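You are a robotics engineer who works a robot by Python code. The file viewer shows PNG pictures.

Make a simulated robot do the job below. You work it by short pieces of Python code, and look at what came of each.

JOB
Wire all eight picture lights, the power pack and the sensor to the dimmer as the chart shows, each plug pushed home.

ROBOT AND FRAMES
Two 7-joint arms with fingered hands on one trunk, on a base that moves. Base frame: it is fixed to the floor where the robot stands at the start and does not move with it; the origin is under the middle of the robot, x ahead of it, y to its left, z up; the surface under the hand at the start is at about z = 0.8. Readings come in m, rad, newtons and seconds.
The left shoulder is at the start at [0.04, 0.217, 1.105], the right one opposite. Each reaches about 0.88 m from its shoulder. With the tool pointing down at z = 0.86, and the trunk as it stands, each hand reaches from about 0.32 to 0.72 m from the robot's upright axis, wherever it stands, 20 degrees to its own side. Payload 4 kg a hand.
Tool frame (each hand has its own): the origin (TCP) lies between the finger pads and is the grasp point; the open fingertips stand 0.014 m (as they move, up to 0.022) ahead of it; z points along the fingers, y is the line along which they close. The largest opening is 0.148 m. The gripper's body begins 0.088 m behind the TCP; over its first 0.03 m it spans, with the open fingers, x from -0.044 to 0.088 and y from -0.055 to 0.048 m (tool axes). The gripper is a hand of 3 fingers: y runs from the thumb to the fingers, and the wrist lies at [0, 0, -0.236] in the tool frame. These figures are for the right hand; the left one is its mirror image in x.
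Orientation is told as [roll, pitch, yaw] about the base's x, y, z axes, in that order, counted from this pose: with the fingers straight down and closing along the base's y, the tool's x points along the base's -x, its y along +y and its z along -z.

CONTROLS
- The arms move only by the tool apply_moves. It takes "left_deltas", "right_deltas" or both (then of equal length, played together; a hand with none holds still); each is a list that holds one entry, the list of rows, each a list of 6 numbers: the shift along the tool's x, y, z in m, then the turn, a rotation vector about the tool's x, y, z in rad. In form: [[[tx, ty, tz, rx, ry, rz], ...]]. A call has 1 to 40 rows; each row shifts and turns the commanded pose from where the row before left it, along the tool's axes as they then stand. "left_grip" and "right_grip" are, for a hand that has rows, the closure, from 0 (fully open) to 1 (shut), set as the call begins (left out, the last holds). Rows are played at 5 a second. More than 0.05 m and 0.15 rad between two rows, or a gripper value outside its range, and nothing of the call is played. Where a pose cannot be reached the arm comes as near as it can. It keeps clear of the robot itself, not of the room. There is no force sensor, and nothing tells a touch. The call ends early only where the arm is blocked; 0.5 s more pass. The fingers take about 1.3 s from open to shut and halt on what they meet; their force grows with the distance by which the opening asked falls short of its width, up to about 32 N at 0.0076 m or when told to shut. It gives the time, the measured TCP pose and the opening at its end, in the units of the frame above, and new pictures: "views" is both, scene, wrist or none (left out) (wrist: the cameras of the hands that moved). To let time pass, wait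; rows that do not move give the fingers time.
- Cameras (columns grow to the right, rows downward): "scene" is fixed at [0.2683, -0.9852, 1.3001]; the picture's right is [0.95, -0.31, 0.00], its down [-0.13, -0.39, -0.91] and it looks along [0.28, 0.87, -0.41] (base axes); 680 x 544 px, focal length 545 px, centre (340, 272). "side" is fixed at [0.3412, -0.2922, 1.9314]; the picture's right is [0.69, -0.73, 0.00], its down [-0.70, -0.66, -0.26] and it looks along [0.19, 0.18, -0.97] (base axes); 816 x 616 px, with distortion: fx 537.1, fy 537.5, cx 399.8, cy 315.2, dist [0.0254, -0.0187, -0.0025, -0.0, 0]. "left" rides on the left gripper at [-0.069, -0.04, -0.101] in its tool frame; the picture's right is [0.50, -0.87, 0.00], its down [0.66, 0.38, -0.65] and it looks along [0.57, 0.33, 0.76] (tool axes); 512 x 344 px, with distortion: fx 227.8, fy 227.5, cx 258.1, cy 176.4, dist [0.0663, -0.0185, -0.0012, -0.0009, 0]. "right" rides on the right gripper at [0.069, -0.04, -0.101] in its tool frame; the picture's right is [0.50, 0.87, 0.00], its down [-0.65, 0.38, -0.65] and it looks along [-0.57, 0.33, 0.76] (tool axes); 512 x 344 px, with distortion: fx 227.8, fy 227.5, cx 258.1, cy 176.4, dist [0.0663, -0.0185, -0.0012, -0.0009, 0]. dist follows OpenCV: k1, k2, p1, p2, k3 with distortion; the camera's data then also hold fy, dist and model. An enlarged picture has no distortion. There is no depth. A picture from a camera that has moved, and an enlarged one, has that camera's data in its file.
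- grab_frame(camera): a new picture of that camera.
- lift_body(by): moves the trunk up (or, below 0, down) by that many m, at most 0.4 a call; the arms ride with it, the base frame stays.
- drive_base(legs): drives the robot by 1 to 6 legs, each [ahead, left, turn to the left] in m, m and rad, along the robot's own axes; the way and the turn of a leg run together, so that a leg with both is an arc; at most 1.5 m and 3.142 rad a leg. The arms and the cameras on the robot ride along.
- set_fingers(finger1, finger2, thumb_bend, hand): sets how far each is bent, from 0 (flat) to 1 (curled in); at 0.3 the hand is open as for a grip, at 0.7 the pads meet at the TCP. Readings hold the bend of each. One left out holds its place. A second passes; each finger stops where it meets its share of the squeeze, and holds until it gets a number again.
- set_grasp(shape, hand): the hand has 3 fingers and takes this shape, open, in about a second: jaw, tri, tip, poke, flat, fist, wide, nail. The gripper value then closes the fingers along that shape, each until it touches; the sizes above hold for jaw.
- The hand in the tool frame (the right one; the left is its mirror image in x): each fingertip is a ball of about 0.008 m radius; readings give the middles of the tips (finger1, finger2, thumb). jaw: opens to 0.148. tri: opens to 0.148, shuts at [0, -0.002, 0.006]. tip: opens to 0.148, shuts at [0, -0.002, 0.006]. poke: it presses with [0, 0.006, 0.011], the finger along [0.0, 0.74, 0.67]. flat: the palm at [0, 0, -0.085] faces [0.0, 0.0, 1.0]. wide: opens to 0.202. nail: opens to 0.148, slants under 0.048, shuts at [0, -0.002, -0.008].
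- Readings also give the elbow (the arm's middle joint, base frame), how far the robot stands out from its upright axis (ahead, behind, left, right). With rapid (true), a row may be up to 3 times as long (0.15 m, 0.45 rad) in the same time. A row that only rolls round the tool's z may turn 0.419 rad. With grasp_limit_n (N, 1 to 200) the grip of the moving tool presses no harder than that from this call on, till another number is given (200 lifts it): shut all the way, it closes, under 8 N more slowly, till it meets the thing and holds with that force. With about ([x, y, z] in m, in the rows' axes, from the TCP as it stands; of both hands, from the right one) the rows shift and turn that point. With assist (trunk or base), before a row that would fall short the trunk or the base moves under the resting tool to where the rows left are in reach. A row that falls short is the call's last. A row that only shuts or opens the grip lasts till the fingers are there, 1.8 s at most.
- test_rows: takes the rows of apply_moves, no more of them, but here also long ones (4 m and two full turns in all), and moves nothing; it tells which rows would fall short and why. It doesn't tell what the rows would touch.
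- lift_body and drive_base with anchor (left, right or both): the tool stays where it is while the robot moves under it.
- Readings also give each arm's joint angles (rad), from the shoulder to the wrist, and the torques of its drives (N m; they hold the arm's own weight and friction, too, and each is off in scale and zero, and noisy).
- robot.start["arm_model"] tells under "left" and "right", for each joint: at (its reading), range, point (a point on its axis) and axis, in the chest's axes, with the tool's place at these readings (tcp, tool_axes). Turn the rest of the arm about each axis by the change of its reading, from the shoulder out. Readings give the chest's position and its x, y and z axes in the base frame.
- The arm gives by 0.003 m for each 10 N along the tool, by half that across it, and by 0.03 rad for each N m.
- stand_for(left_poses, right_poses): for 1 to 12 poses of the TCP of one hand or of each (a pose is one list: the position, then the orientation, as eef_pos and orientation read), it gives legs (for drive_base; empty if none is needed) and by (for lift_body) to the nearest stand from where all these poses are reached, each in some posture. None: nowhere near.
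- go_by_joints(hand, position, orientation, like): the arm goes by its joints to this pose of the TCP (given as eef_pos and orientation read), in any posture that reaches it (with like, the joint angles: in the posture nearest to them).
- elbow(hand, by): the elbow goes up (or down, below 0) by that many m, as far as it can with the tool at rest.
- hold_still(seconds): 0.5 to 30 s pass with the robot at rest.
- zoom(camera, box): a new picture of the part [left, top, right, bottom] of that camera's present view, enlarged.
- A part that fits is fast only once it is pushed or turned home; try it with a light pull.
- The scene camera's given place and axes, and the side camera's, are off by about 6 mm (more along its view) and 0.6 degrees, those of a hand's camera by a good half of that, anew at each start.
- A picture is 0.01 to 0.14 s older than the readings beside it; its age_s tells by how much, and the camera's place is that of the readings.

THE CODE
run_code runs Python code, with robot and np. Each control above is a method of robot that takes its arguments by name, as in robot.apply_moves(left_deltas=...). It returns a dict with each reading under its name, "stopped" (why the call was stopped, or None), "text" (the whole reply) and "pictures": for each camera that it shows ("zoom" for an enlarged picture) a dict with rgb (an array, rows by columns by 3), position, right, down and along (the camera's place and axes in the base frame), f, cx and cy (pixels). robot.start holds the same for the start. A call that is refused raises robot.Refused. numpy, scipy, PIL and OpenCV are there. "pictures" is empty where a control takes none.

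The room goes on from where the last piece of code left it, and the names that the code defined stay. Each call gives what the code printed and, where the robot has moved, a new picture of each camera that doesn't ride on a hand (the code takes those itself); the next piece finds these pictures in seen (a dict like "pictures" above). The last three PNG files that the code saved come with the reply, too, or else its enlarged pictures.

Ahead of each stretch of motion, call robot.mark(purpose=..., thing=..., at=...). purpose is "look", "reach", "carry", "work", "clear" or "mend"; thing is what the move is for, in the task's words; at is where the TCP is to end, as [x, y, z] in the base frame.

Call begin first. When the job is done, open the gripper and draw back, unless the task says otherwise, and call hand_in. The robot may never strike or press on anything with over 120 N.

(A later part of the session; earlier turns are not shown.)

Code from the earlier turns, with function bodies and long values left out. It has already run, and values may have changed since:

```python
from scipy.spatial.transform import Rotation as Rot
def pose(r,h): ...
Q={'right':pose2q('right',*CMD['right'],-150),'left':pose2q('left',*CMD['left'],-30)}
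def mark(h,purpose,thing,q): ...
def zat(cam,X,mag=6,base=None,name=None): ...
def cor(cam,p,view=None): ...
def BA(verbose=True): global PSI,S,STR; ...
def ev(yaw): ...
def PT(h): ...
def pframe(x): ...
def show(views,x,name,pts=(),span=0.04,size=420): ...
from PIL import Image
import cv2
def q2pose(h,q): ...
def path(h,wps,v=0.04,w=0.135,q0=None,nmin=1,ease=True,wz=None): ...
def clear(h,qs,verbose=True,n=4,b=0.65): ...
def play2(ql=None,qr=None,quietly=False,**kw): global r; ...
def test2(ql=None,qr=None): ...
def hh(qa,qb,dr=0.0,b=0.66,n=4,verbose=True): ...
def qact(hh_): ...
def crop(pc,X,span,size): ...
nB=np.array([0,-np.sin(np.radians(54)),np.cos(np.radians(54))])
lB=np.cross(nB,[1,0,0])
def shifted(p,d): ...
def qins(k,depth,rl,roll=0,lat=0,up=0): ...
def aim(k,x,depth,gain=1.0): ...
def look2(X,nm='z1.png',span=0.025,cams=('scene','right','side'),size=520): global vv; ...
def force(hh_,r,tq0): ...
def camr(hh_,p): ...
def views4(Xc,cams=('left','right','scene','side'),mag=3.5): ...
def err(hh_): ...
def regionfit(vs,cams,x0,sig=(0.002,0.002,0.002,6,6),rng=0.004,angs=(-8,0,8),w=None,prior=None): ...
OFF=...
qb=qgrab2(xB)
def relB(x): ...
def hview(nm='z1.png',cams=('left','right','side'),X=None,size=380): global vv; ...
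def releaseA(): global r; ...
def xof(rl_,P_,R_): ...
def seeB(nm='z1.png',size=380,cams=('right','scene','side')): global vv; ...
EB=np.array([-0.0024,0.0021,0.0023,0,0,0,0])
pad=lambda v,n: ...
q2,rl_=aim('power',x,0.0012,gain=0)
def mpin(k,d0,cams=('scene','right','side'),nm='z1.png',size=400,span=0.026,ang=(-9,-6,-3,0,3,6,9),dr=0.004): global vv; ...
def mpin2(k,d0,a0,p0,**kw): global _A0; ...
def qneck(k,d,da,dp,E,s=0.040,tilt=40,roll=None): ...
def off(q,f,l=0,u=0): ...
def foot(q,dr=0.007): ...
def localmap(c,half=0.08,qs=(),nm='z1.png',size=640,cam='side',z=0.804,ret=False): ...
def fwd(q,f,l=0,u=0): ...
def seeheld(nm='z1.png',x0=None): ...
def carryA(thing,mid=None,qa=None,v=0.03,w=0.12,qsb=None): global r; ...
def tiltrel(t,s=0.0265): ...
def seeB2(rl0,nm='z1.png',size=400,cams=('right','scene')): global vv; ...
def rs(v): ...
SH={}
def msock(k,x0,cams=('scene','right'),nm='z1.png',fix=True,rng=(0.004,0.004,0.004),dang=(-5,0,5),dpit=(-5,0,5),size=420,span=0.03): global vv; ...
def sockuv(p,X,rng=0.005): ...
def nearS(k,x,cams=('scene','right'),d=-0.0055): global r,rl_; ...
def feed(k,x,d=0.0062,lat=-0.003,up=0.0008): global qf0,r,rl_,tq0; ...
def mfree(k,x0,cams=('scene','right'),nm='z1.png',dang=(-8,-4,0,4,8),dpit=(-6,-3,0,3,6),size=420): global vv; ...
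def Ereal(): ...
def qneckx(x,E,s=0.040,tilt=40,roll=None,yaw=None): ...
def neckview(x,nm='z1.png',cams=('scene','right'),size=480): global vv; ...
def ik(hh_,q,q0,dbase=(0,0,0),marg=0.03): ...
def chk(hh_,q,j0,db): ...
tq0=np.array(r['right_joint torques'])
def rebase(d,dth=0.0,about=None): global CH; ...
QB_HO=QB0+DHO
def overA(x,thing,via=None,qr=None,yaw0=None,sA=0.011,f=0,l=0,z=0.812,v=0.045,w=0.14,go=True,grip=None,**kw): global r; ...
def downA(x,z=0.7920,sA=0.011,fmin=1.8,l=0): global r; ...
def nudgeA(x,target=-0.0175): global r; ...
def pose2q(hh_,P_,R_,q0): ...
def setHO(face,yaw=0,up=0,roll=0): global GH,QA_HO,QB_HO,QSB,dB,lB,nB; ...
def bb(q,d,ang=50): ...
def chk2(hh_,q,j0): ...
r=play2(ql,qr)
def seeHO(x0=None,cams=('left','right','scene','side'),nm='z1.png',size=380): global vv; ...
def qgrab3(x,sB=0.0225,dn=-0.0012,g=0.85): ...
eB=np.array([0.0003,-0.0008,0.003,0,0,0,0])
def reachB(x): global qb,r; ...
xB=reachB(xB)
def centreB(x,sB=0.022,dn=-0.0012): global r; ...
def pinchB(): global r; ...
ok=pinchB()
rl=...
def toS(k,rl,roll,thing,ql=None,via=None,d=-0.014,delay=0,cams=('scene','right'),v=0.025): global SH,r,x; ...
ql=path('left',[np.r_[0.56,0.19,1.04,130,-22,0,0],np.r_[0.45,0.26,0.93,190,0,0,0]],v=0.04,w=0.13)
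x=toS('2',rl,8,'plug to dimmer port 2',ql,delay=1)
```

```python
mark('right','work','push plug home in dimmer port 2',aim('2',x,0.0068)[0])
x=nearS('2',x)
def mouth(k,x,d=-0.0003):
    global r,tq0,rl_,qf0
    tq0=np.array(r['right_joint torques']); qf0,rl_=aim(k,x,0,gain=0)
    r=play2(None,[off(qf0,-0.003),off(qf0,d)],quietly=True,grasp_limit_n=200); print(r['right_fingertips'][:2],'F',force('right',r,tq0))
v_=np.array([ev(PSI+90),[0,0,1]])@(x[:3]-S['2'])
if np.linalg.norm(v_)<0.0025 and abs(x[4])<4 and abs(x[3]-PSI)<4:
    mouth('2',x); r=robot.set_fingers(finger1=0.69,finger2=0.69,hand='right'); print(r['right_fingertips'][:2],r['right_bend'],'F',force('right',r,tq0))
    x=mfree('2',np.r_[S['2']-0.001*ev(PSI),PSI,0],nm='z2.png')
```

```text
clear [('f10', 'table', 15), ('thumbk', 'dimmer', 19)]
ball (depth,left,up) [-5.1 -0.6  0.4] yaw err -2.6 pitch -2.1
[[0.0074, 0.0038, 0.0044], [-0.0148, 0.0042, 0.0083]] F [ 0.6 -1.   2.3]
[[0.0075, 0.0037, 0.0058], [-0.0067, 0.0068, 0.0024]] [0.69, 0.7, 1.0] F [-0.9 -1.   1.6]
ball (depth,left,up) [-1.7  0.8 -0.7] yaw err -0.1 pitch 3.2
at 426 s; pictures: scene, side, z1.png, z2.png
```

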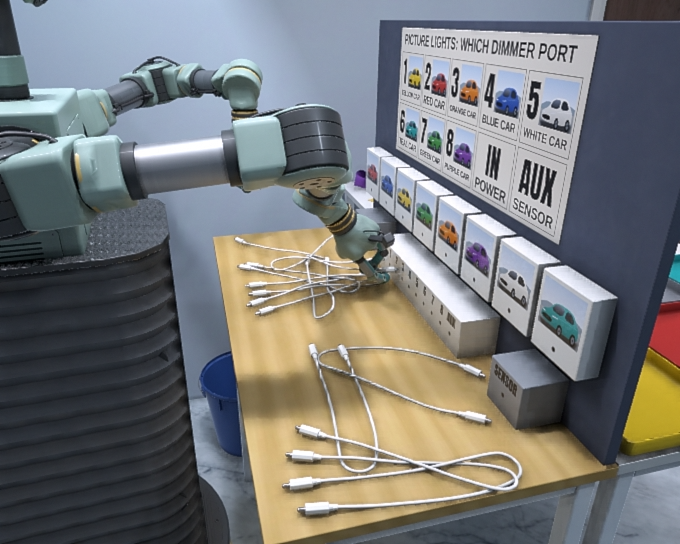

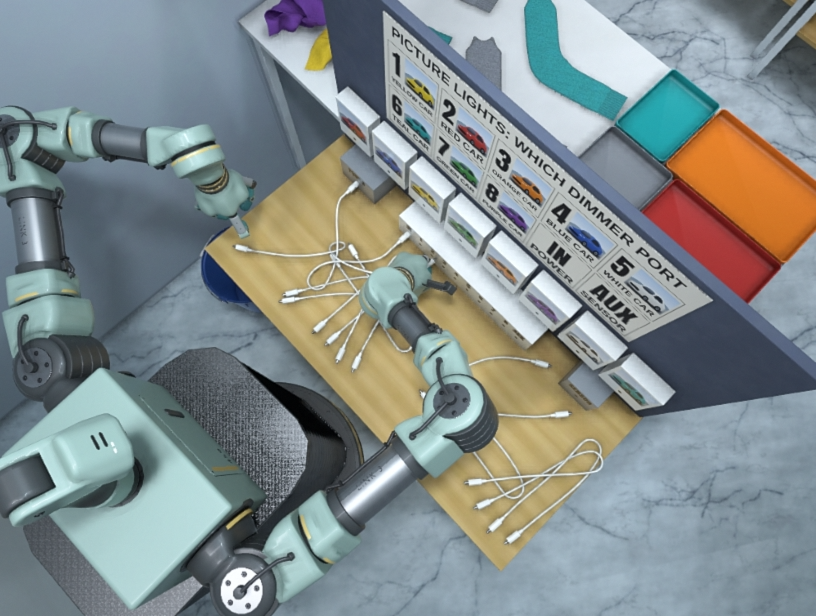

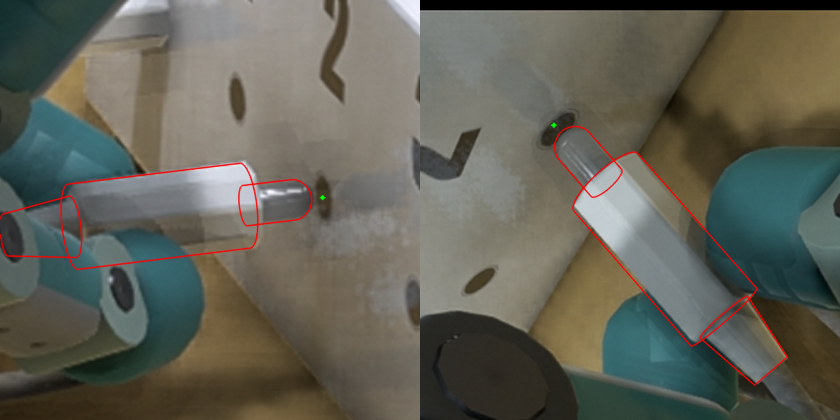

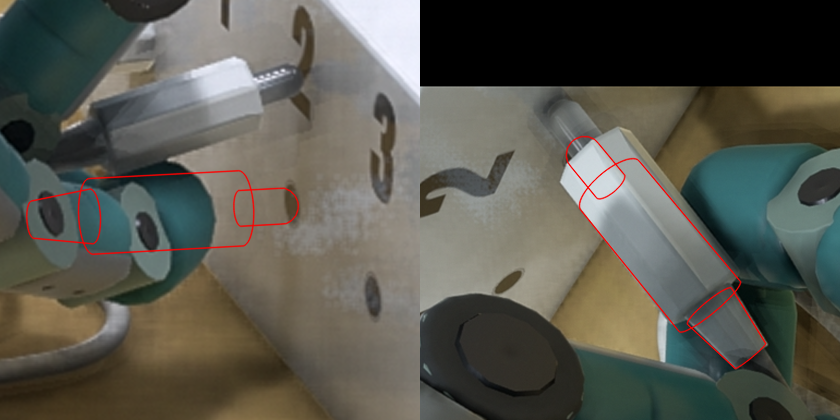

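```python
x=mfree('2',np.r_[S['2']+[-0.003,0,0.02],PSI,-9],size=560,dang=(-8,-4,0,4,8),dpit=(-6,-3,0,3,6))
def tipsrel(x):
    o,G=pframe(x); P_,R_=q2pose('right',Q['right']+np.r_[Ereal(),0,0,0,0]); T=[G.T@(P_+R_@np.array(t)-o) for t in r['right_fingertips']]
    print('tips in plug frame (s from face, left, up)',[np.round([-t[0]*1000-6.8,t[1]*1000,t[2]*1000],1).tolist() for t in T])
tipsrel(x)
```

```text
ball (depth,left,up) [-1.3 -2.3 16.7] yaw err 5.8 pitch -7.3
tips in plug frame (s from face, left, up) [[22.3, -1.9, -17.4], [26.0, 12.2, -14.1], [66.0, 3.7, 10.0]]
at 426 s; pictures: z1.png
```

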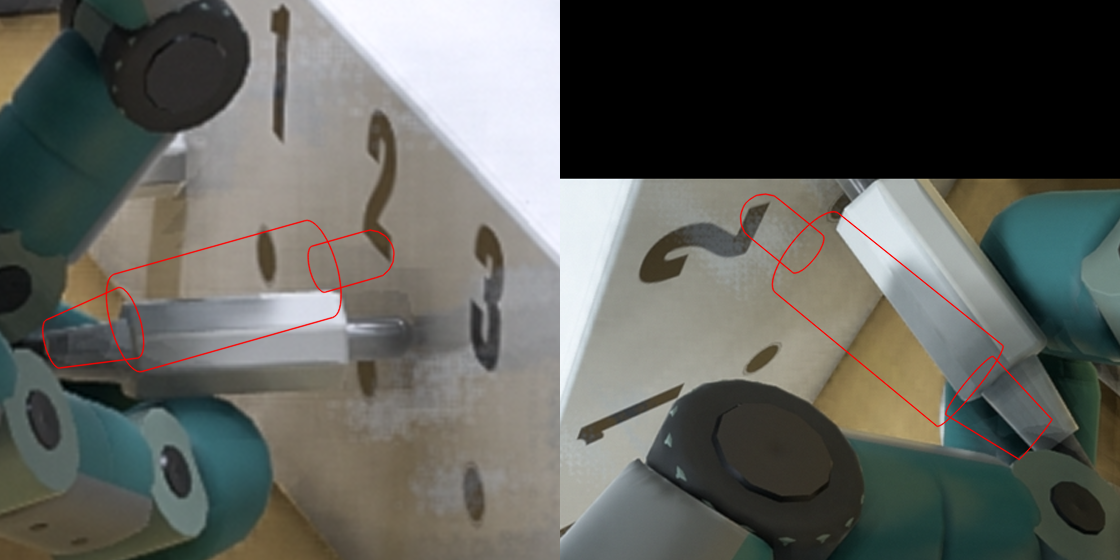

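```python
x=mfree('2',np.r_[S['2']+[-0.003,-0.007,0.009],PSI-6,2],size=560,dang=(-8,-4,0,4,8),dpit=(-6,-3,0,3,6)); tipsrel(x); print(r['right_fingertips'])
```

```text
ball (depth,left,up) [ -1.7 -11.5  10.5] yaw err -8.0 pitch -2.6
tips in plug frame (s from face, left, up) [[20.2, 1.0, -13.5], [27.4, 13.7, -10.4], [66.0, -4.8, 10.1]]
[[0.0075, 0.0037, 0.0058], [-0.0067, 0.0068, 0.0024], [0.0004, 0.0284, -0.0392]]
at 426 s; pictures: z1.png
```

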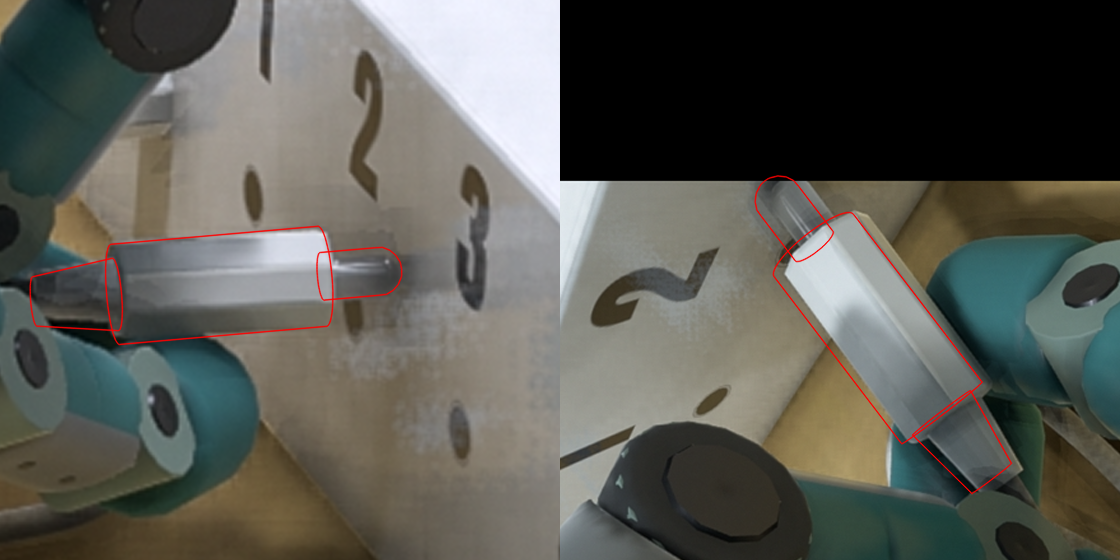

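```python
mark('right','mend','plug cradled before dimmer port 2',Q['right'])
q=off(Q['right'],0.003,-0.005,0.001)
r=play2(None,[off(Q['right'],0.0015,-0.0025,0.0005),q],quietly=True,grasp_limit_n=16)
r=robot.set_fingers(finger1=0.668,finger2=0.668,hand='right'); print(r['right_fingertips'][:2])
x[4]-=6; x=mfree('2',x,size=560,dang=(-8,-4,0,4,8),dpit=(-9,-6,-3,0,3,6)); tipsrel(x)
```

```text
[[0.0131, 0.0081, 0.0058], [-0.0128, 0.0078, 0.0053]]
ball (depth,left,up) [ -1.3 -16.2   5.2] yaw err -14.4 pitch -2.3
tips in plug frame (s from face, left, up) [[20.0, -7.9, -11.3], [28.0, 16.4, -6.8], [63.1, -11.8, 14.9]]
at 429 s; pictures: scene, side, z1.png
```

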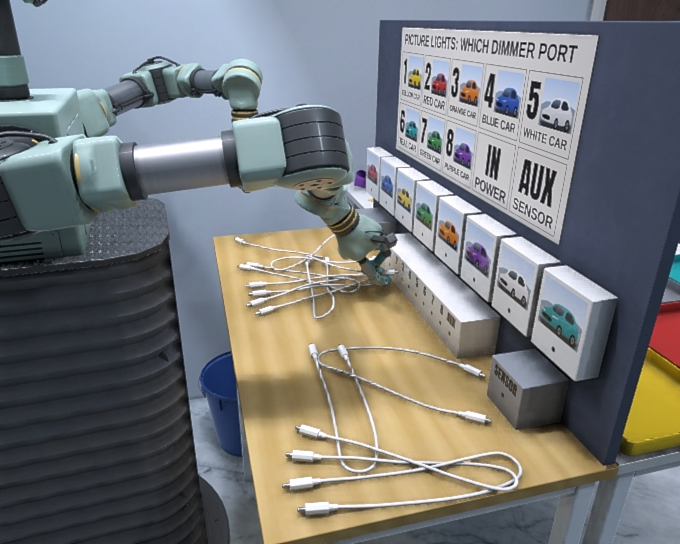

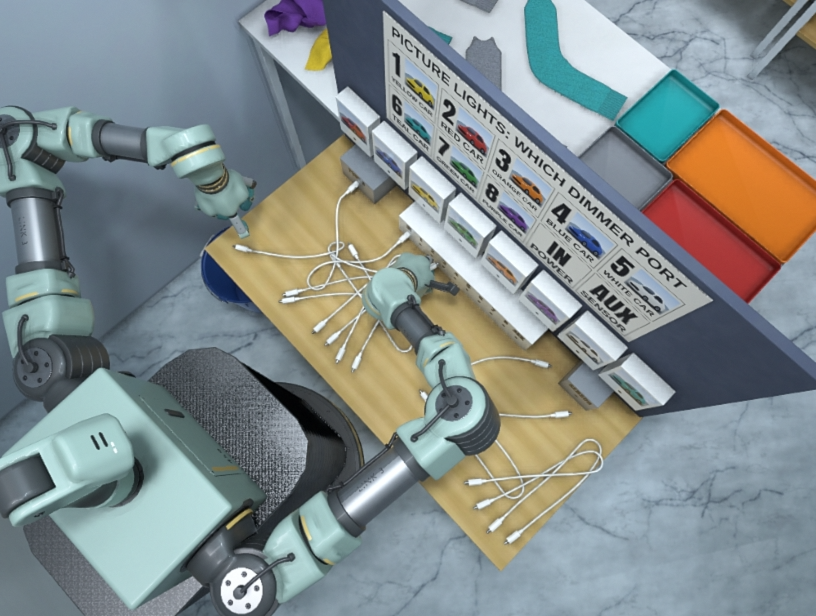

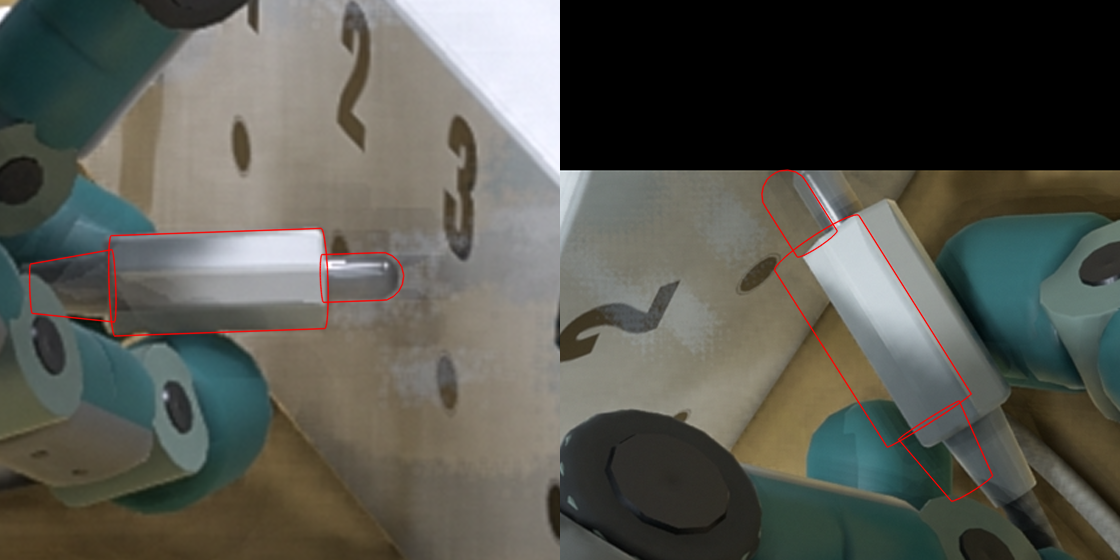

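```python
x[:3]+=[0,-0.004,0.002]; x=mfree('2',x,size=400,dang=(-4,0,4),dpit=(-3,0,3)); tipsrel(x)
X=np.array([0.635,-0.045,0.84])
Image.fromarray(np.hstack([crop(cor('scene',zat('scene',X,6)),X,0.075,560)['rgb'],crop(camr('right',zat('right',X,1.3)),X,0.075,560)['rgb']])).save('z2.png')
```

```text
ball (depth,left,up) [ -4.3 -21.9   8.5] yaw err -14.8 pitch -6.0
tips in plug frame (s from face, left, up) [[19.6, -1.8, -12.9], [27.4, 22.4, -7.9], [60.8, -6.1, 15.9]]
at 429 s; pictures: z1.png, z2.png
```

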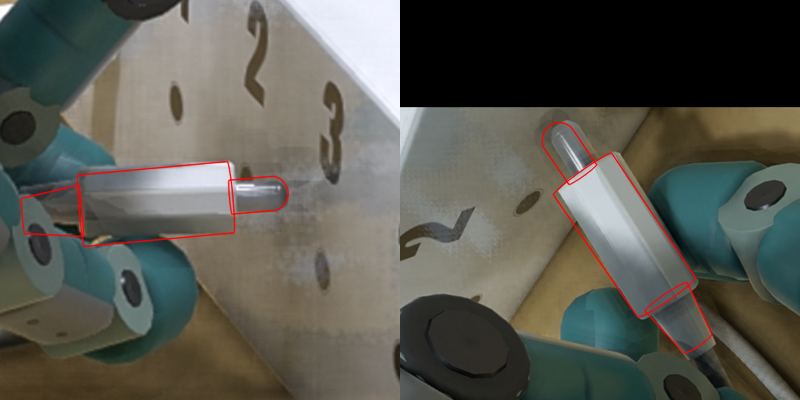

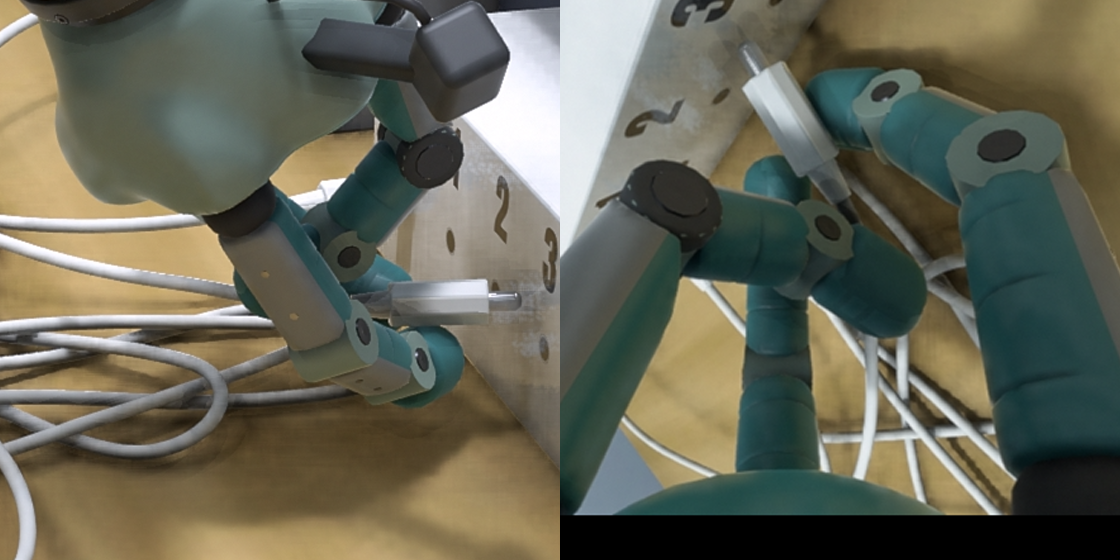

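```python
import inspect
look2(x[:3],span=0.05)
```

```text
at 429 s; pictures: z1.png
```

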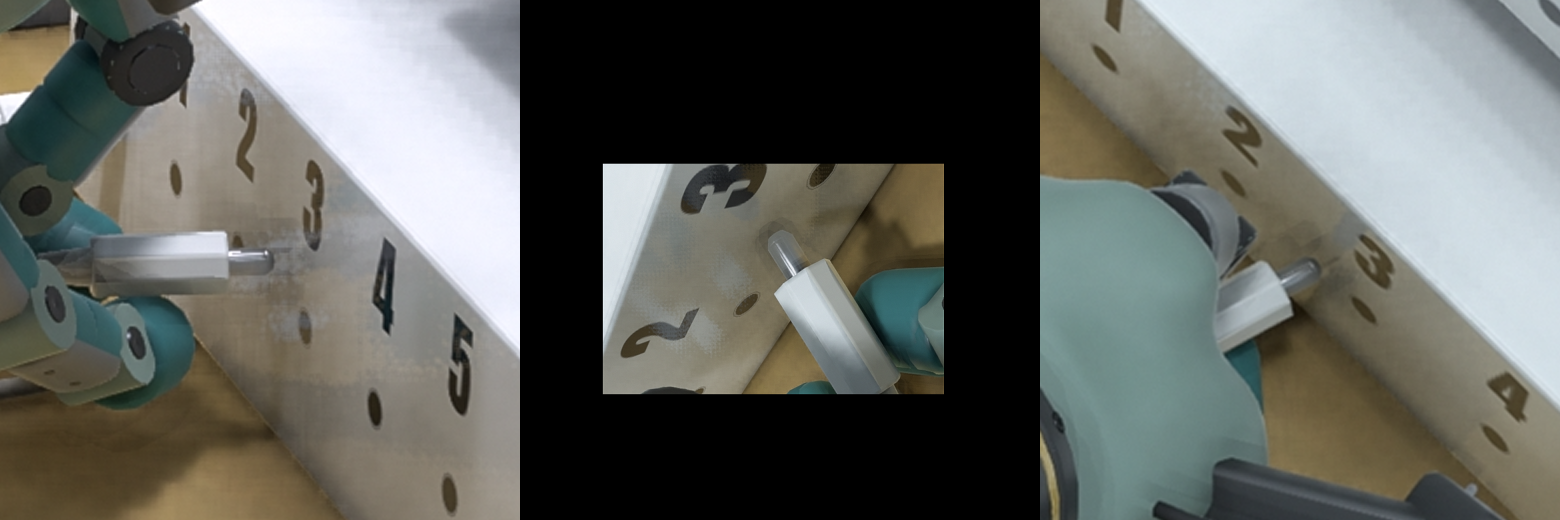

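```python
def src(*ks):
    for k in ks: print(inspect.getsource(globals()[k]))
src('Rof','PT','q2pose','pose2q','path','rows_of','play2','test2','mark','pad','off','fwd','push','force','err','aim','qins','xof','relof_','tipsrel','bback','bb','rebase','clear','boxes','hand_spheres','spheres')
```

```text
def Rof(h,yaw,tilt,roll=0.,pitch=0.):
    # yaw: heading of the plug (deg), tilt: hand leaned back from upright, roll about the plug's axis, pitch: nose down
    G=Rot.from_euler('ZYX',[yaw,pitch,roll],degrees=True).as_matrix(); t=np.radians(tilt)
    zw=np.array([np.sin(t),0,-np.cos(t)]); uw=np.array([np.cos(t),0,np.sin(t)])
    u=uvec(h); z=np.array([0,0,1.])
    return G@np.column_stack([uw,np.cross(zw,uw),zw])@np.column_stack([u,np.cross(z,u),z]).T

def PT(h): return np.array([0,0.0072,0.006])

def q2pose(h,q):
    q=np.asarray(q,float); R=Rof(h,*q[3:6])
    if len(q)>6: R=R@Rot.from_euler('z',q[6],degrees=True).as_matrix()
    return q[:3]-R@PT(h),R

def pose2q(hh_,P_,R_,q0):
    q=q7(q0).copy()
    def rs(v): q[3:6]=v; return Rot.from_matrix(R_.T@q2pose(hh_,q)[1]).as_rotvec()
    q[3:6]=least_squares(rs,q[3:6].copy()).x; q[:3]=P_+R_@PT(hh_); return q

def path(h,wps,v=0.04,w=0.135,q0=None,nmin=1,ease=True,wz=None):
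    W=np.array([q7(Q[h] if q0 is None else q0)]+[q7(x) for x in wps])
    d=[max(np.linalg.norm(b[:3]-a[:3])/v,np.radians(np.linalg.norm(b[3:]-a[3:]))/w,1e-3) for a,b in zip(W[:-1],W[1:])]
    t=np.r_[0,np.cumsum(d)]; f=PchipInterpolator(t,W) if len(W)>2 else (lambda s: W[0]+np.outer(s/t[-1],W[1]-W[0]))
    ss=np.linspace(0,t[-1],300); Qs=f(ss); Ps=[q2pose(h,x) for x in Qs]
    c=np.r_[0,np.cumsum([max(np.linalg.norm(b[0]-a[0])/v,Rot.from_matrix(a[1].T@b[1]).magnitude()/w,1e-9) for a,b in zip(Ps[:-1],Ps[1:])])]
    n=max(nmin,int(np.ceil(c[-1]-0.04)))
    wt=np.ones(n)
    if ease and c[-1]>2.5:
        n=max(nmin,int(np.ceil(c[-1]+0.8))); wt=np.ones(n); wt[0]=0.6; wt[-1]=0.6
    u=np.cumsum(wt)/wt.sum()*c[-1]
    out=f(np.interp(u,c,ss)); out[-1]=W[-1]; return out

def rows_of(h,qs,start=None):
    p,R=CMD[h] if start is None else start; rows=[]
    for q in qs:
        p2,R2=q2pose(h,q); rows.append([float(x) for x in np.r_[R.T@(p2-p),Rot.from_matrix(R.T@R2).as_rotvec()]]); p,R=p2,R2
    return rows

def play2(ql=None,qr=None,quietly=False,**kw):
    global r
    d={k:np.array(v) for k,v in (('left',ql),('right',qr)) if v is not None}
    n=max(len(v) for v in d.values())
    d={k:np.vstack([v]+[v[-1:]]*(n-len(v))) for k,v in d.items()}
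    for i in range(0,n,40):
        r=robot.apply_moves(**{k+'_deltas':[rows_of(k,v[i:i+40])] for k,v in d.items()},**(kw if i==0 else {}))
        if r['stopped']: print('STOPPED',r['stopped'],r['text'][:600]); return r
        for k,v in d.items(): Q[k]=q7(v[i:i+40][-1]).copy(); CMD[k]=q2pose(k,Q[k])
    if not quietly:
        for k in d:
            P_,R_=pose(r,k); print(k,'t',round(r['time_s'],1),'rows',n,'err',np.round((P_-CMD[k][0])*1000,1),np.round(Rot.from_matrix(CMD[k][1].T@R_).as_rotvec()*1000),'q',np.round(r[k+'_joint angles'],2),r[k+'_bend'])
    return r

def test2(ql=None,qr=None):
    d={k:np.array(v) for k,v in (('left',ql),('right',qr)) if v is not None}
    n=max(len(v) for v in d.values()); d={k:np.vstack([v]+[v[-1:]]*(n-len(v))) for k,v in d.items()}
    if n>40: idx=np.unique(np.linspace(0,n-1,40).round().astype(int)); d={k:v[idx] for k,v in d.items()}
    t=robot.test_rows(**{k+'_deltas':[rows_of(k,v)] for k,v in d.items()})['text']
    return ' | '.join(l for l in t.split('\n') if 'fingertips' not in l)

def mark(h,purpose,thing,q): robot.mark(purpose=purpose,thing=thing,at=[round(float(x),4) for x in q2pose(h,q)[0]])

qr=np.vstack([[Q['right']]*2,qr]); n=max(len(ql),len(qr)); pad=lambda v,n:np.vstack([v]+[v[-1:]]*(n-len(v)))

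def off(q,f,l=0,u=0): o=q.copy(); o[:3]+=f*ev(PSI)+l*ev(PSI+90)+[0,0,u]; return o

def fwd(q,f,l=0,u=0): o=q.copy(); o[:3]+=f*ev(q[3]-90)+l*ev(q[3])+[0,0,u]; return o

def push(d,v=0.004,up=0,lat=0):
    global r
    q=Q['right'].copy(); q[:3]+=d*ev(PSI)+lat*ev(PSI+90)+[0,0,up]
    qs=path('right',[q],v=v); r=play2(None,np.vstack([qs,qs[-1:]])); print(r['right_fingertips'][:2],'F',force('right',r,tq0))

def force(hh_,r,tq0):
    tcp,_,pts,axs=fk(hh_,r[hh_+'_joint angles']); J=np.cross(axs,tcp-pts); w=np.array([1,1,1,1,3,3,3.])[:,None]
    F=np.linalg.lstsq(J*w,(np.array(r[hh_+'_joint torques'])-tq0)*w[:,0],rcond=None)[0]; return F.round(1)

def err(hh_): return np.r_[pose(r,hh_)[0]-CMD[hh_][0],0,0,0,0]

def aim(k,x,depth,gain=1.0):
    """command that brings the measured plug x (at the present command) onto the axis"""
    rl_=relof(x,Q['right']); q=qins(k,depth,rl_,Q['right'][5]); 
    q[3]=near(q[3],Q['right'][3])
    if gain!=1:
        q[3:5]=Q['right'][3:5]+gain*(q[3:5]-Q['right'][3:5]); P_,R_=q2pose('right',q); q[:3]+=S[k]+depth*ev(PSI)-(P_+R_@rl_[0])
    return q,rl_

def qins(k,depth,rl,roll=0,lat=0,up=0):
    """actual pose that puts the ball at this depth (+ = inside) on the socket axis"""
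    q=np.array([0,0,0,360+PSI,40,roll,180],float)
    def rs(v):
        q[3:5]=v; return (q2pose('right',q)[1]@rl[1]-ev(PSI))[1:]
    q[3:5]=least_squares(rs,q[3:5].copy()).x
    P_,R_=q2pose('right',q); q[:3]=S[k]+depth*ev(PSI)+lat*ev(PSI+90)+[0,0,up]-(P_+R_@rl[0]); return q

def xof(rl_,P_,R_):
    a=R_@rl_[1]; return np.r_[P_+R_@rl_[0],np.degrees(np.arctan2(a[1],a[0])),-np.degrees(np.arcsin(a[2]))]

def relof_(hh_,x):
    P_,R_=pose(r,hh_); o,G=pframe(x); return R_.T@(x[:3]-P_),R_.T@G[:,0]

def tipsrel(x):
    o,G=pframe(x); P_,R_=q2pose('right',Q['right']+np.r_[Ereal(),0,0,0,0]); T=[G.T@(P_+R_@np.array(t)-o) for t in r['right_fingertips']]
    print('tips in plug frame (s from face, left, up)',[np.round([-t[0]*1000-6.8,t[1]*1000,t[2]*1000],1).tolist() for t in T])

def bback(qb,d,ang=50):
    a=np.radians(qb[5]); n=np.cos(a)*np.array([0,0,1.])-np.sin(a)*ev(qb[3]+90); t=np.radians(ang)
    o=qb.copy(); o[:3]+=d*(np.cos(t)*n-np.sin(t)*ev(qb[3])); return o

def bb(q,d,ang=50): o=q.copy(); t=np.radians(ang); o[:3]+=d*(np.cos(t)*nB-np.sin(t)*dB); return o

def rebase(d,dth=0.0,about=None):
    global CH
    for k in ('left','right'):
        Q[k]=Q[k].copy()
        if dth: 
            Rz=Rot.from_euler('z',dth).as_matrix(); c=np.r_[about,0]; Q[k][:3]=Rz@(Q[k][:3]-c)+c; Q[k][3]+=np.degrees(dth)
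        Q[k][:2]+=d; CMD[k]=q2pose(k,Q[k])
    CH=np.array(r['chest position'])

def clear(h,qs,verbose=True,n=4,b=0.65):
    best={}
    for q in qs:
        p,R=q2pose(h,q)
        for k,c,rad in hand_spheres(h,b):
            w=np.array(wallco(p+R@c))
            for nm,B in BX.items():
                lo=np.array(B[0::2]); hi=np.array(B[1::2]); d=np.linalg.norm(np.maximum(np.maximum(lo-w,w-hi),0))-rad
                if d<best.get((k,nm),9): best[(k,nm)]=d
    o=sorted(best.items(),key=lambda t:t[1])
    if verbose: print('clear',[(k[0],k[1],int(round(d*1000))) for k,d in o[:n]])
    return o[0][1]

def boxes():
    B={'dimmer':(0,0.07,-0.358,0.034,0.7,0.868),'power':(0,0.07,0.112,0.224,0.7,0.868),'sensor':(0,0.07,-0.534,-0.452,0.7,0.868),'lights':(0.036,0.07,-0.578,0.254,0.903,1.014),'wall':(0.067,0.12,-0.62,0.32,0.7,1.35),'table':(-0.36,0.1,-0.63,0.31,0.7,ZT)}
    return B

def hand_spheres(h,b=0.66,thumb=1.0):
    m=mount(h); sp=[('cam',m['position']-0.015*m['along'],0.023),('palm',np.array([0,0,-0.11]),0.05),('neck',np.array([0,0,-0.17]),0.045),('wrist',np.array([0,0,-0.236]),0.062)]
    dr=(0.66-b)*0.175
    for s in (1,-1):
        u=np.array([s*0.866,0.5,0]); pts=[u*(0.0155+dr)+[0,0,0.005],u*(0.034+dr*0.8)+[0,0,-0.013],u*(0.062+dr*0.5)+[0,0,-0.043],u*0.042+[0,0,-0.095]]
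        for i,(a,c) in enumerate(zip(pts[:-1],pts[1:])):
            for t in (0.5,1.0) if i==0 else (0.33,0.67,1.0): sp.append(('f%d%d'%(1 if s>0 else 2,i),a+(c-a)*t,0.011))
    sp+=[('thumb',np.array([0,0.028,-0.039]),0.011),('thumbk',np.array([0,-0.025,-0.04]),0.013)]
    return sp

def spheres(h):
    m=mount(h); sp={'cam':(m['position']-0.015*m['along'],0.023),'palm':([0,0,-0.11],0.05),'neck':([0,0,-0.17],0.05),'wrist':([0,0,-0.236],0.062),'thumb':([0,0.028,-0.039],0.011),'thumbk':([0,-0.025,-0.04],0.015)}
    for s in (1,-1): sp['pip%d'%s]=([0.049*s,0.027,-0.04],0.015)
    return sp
at 429 s; pictures: none, as the robot has not moved
```

```python
localmap((0.55,-0.05),0.2,size=900,nm='z1.png')
p=robot.grab_frame(camera='scene')['pictures']['scene']; Image.fromarray(p['rgb']).save('z2.png')
p=robot.grab_frame(camera='right')['pictures']['right']; Image.fromarray(cv2.resize(p['rgb'],None,fx=1.6,fy=1.6)).save('z3.png')
print(r['right_bend'],r['right_fingertips'])
```

```text
[0.66, 0.66, 1.0] [[0.0131, 0.0081, 0.0058], [-0.0128, 0.0078, 0.0053], [-0.0003, 0.0285, -0.0384]]
at 429 s; pictures: z1.png, z2.png, z3.png
```

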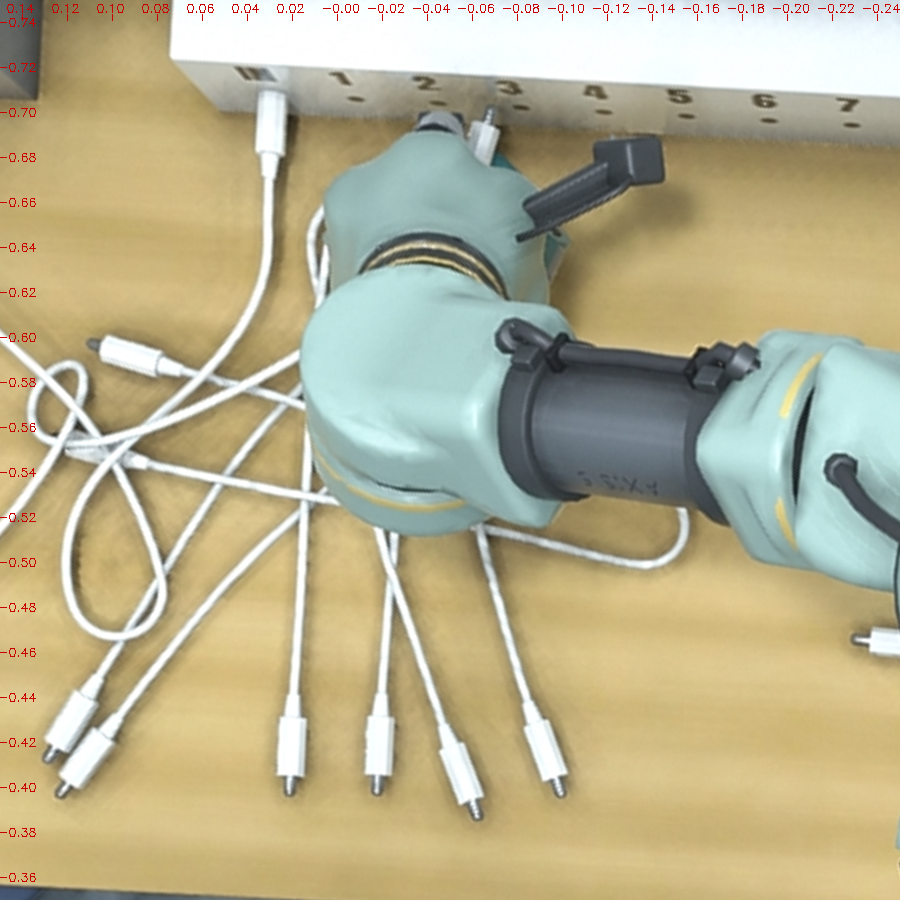

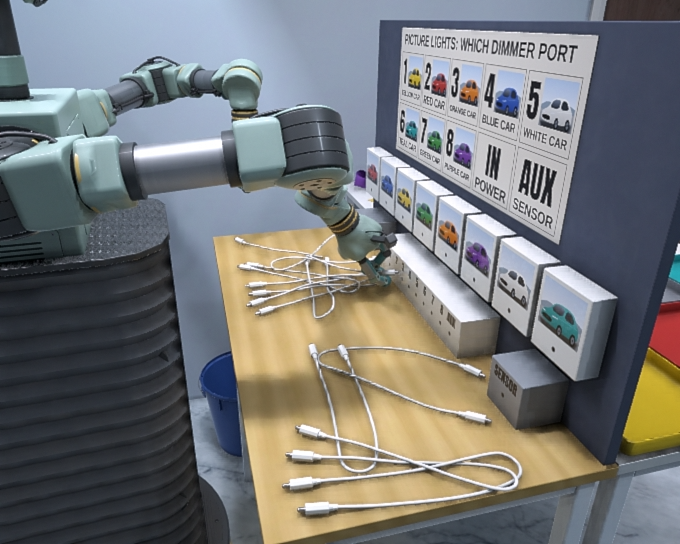

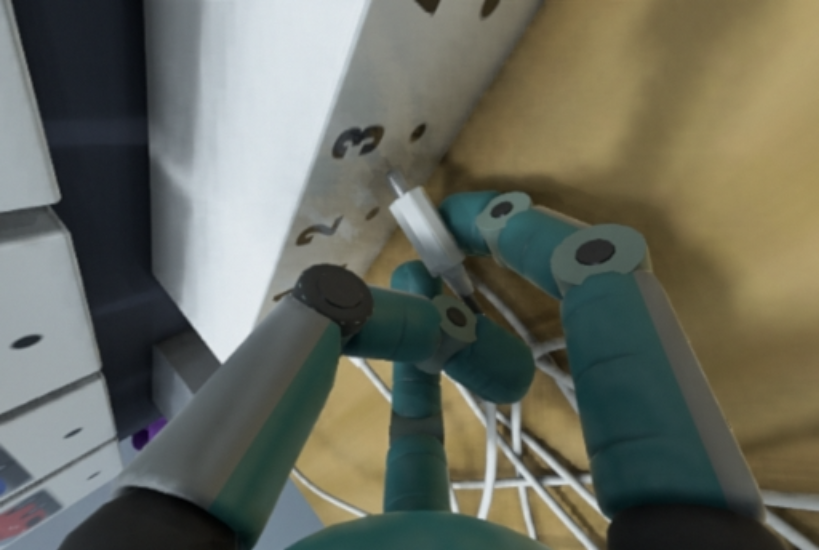

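```python
q=Q['right'].copy()
q1=q.copy(); q1[:3]+=[-0.018,-0.012,-0.002]; q1[3]=345; q1[5]=3
q2=np.array([0.625,-0.088,0.816,330,38,0,180])
qs=path('right',[q1,q2],v=0.008,w=0.06); clear('right',qs); print(test2(None,qs)[:200])
mark('right','mend','plug that slipped in the pinch',q2)
r=robot.set_fingers(finger1=0.70,finger2=0.70,hand='right'); print(r['right_fingertips'])
look2(x[:3]-0.02*ev(x[3]),span=0.045)
```

```text
clear [('f10', 'table', 10), ('f20', 'table', 10), ('thumbk', 'dimmer', 18), ('f11', 'table', 19)]
every row is in reach
[[0.0065, 0.0043, 0.0056], [-0.0068, 0.0032, 0.0065], [0.0003, 0.0271, -0.0413]]
at 430 s; pictures: scene, side, z1.png
```

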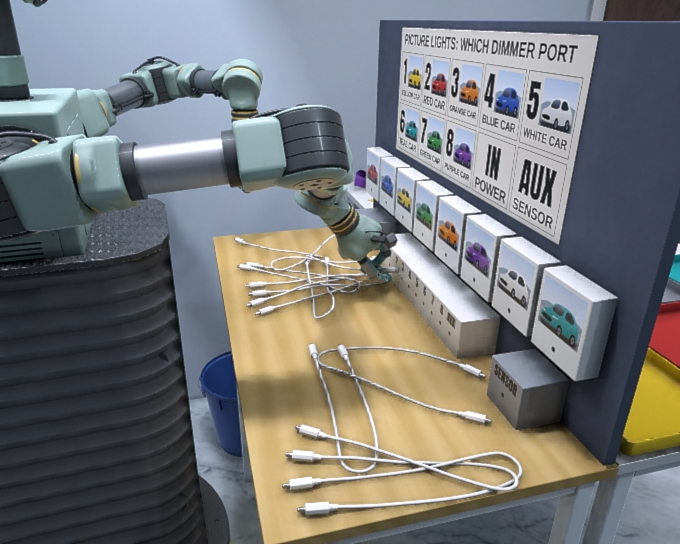

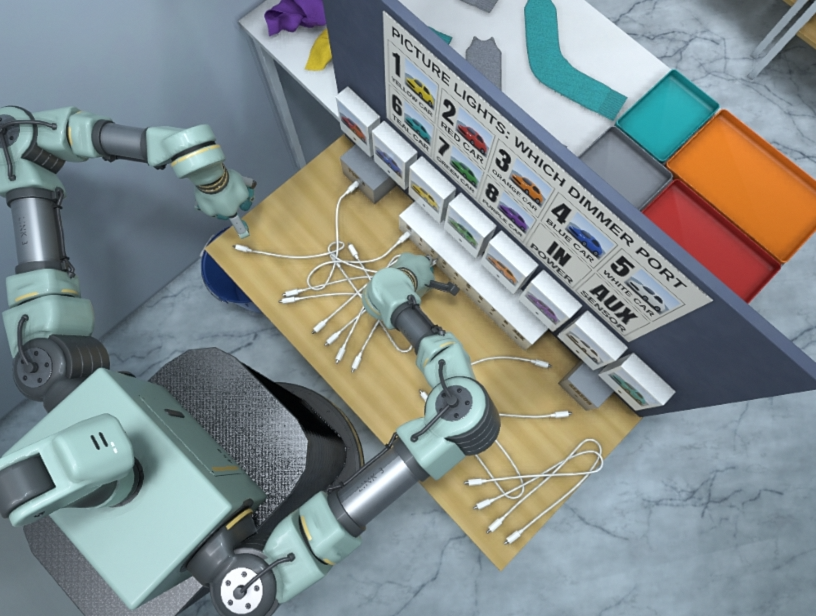

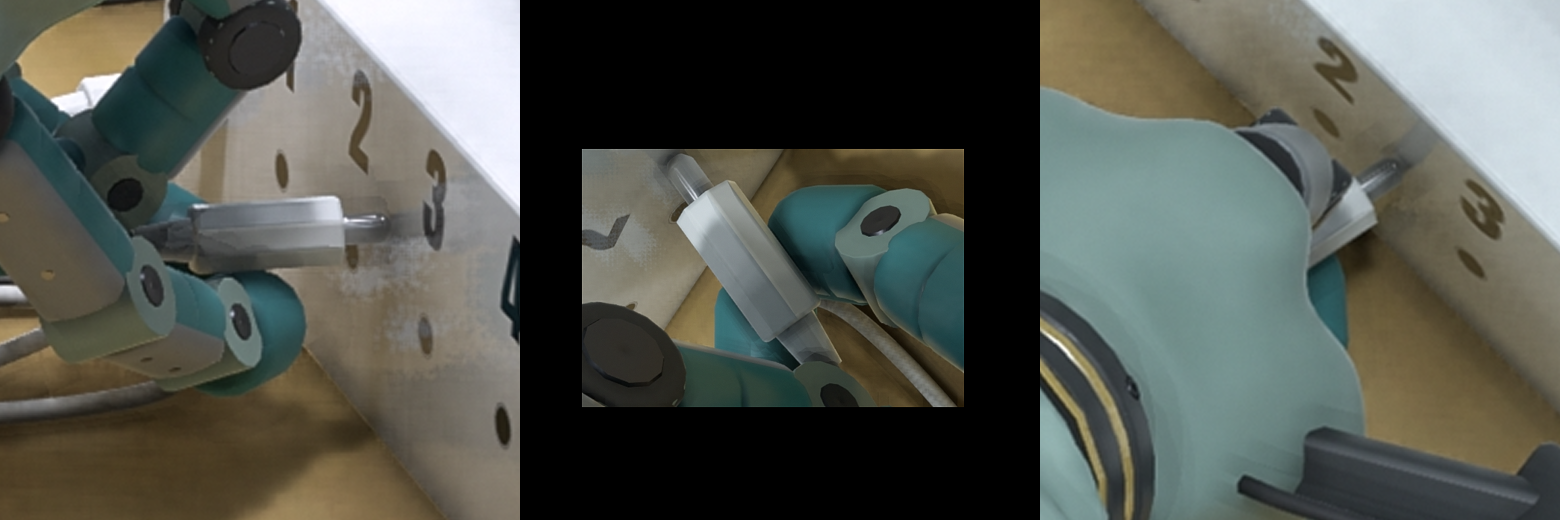

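```python
x=mfree('2',x+[0,0.004,0.002,0,0],cams=('scene','right','side')); tipsrel(x)
p=robot.zoom(camera='right',box=[220,100,390,260])['pictures']['zoom']; Image.fromarray(p['rgb']).save('z2.png')
```

```text
ball (depth,left,up) [ -2.  -17.3  12.6] yaw err -14.1 pitch -4.7
tips in plug frame (s from face, left, up) [[19.6, 0.3, -14.2], [22.2, 13.3, -12.2], [62.7, -11.4, 13.5]]
at 430 s; pictures: z1.png, z2.png
```

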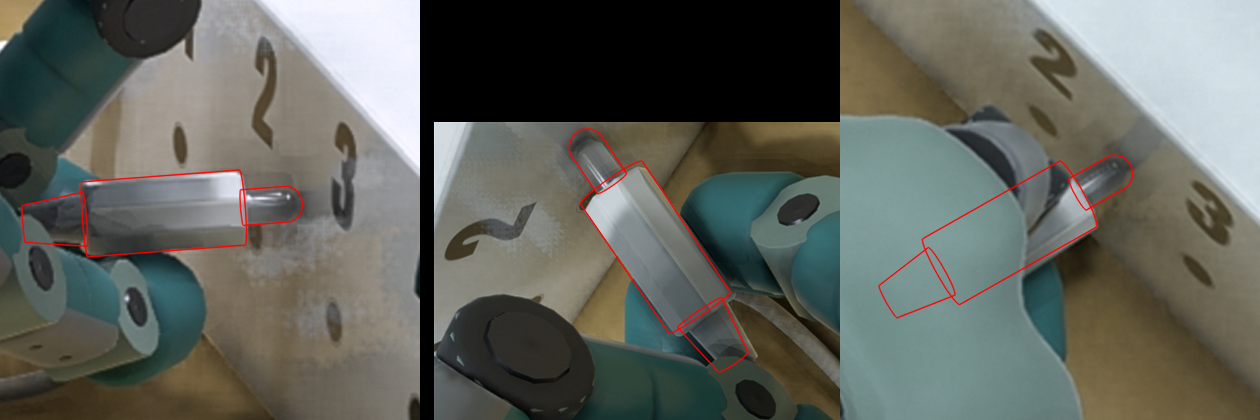

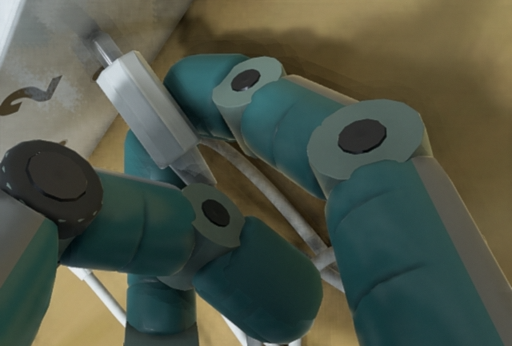

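```python
q=Q['right'].copy()
q1=q.copy(); q1[:3]+=[-0.014,-0.016,-0.002]; q1[3]=345; q1[5]=0
qs=path('right',[q1],v=0.006,w=0.07)
r=play2(None,np.vstack([qs,qs[-1:]]))
look2(Q['right'][:3]+[0.008,0,0.008],span=0.045)
```

```text
right t 432.0 rows 7 err [ 1.6 -0.9  3.8] [-3.  1.  8.] q [ 1.78  0.09 -2.16  1.6  -2.46  1.39  1.6 ] [0.7, 0.7, 1.0]
at 432 s; pictures: scene, side, z1.png
```

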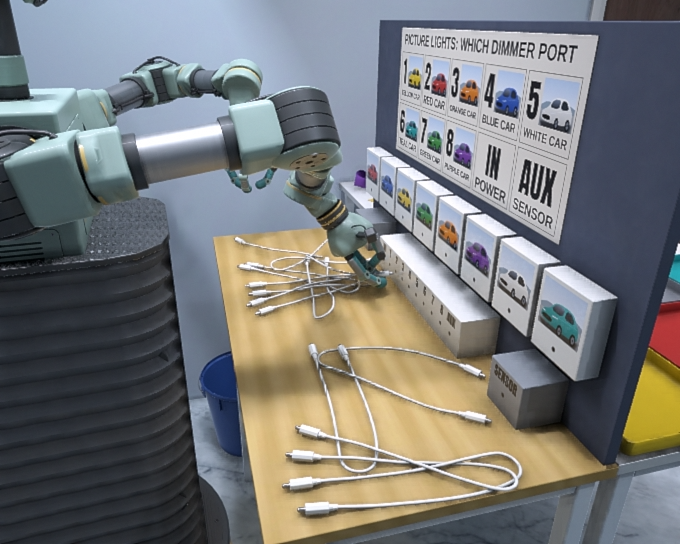

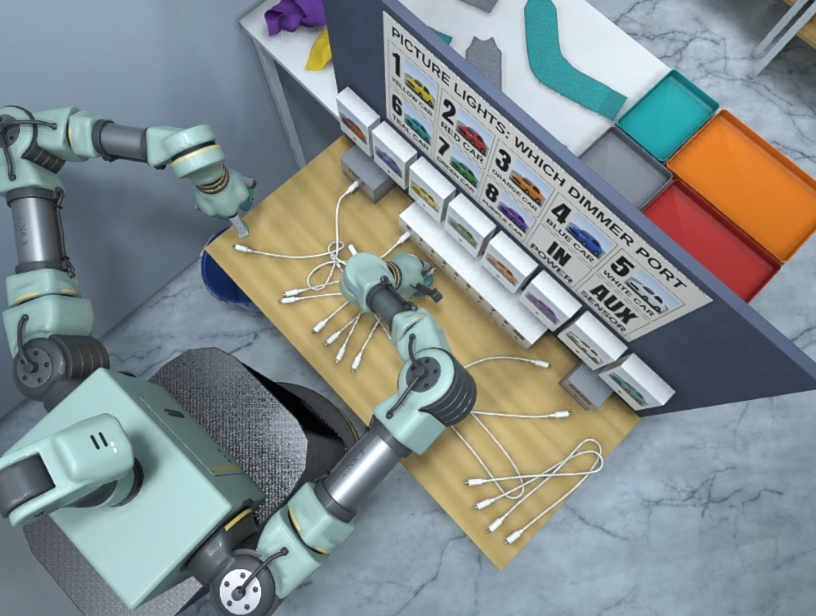

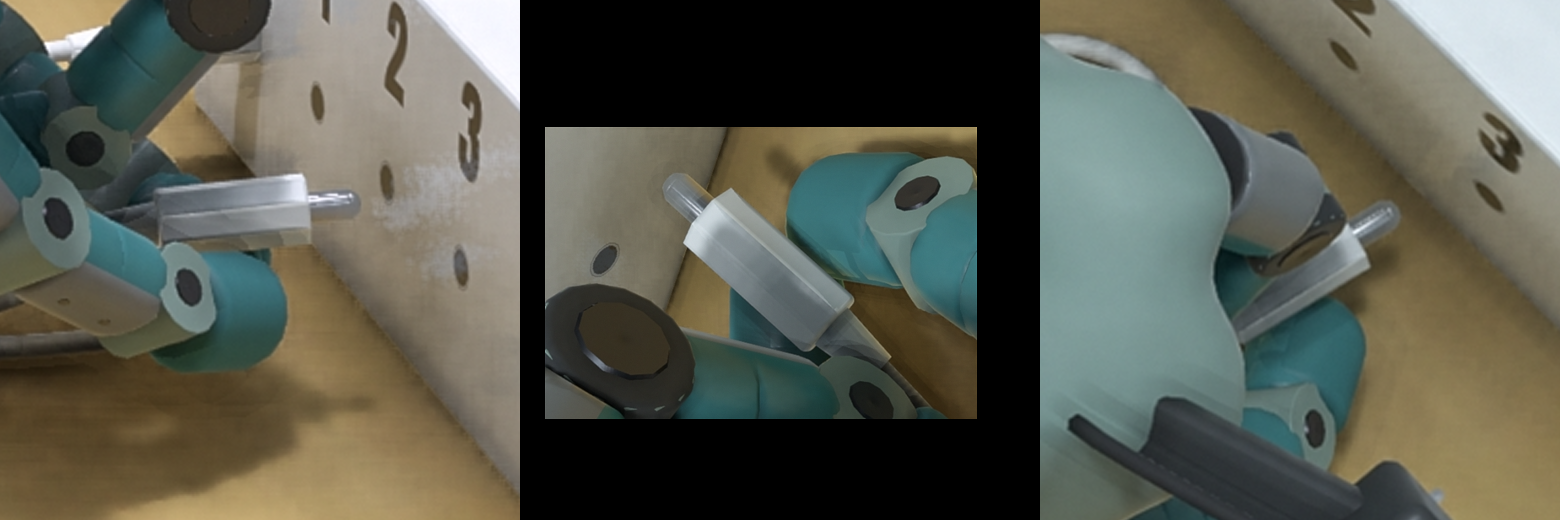

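```python
P_,R_=pose(r,'right'); M=P_+R_@np.array([0,0.004,0.006]); 
x0=np.r_[M+0.024*ev(-8)+[0,0,0.014],-8,-5]
cams=('right','scene','side'); vv=[shifted(p,OFF[c]) for p,c in zip(views4(x0[:3]-0.018*ev(-8),cams),cams)]
x,s=regionfit(vv,cams,x0,sig=(0.004,0.004,0.004,8,8),rng=0.005); show(vv,x,'z1.png',span=0.034,size=420); print(x,s)
def tipsr(x):
    o,G=pframe(x); P_,R_=pose(r,'right'); T=[G.T@(P_+R_@np.array(t)-o) for t in r['right_fingertips']]
    print('tips (s,left,up)',[np.round([-t[0]*1000-6.8,t[1]*1000,t[2]*1000],1).tolist() for t in T])
tipsr(x); print(r['right_fingertips'])
```

```text
[  0.6789  -0.0799   0.8417 -16.0595  -5.4818] 39.133097281076935
tips (s,left,up) [[15.8, -4.8, -12.8], [14.5, 8.5, -12.9], [60.0, 0.5, 15.4]]
[[0.0065, 0.0043, 0.0056], [-0.0068, 0.0032, 0.0065], [0.0006, 0.027, -0.0416]]
at 432 s; pictures: z1.png
```

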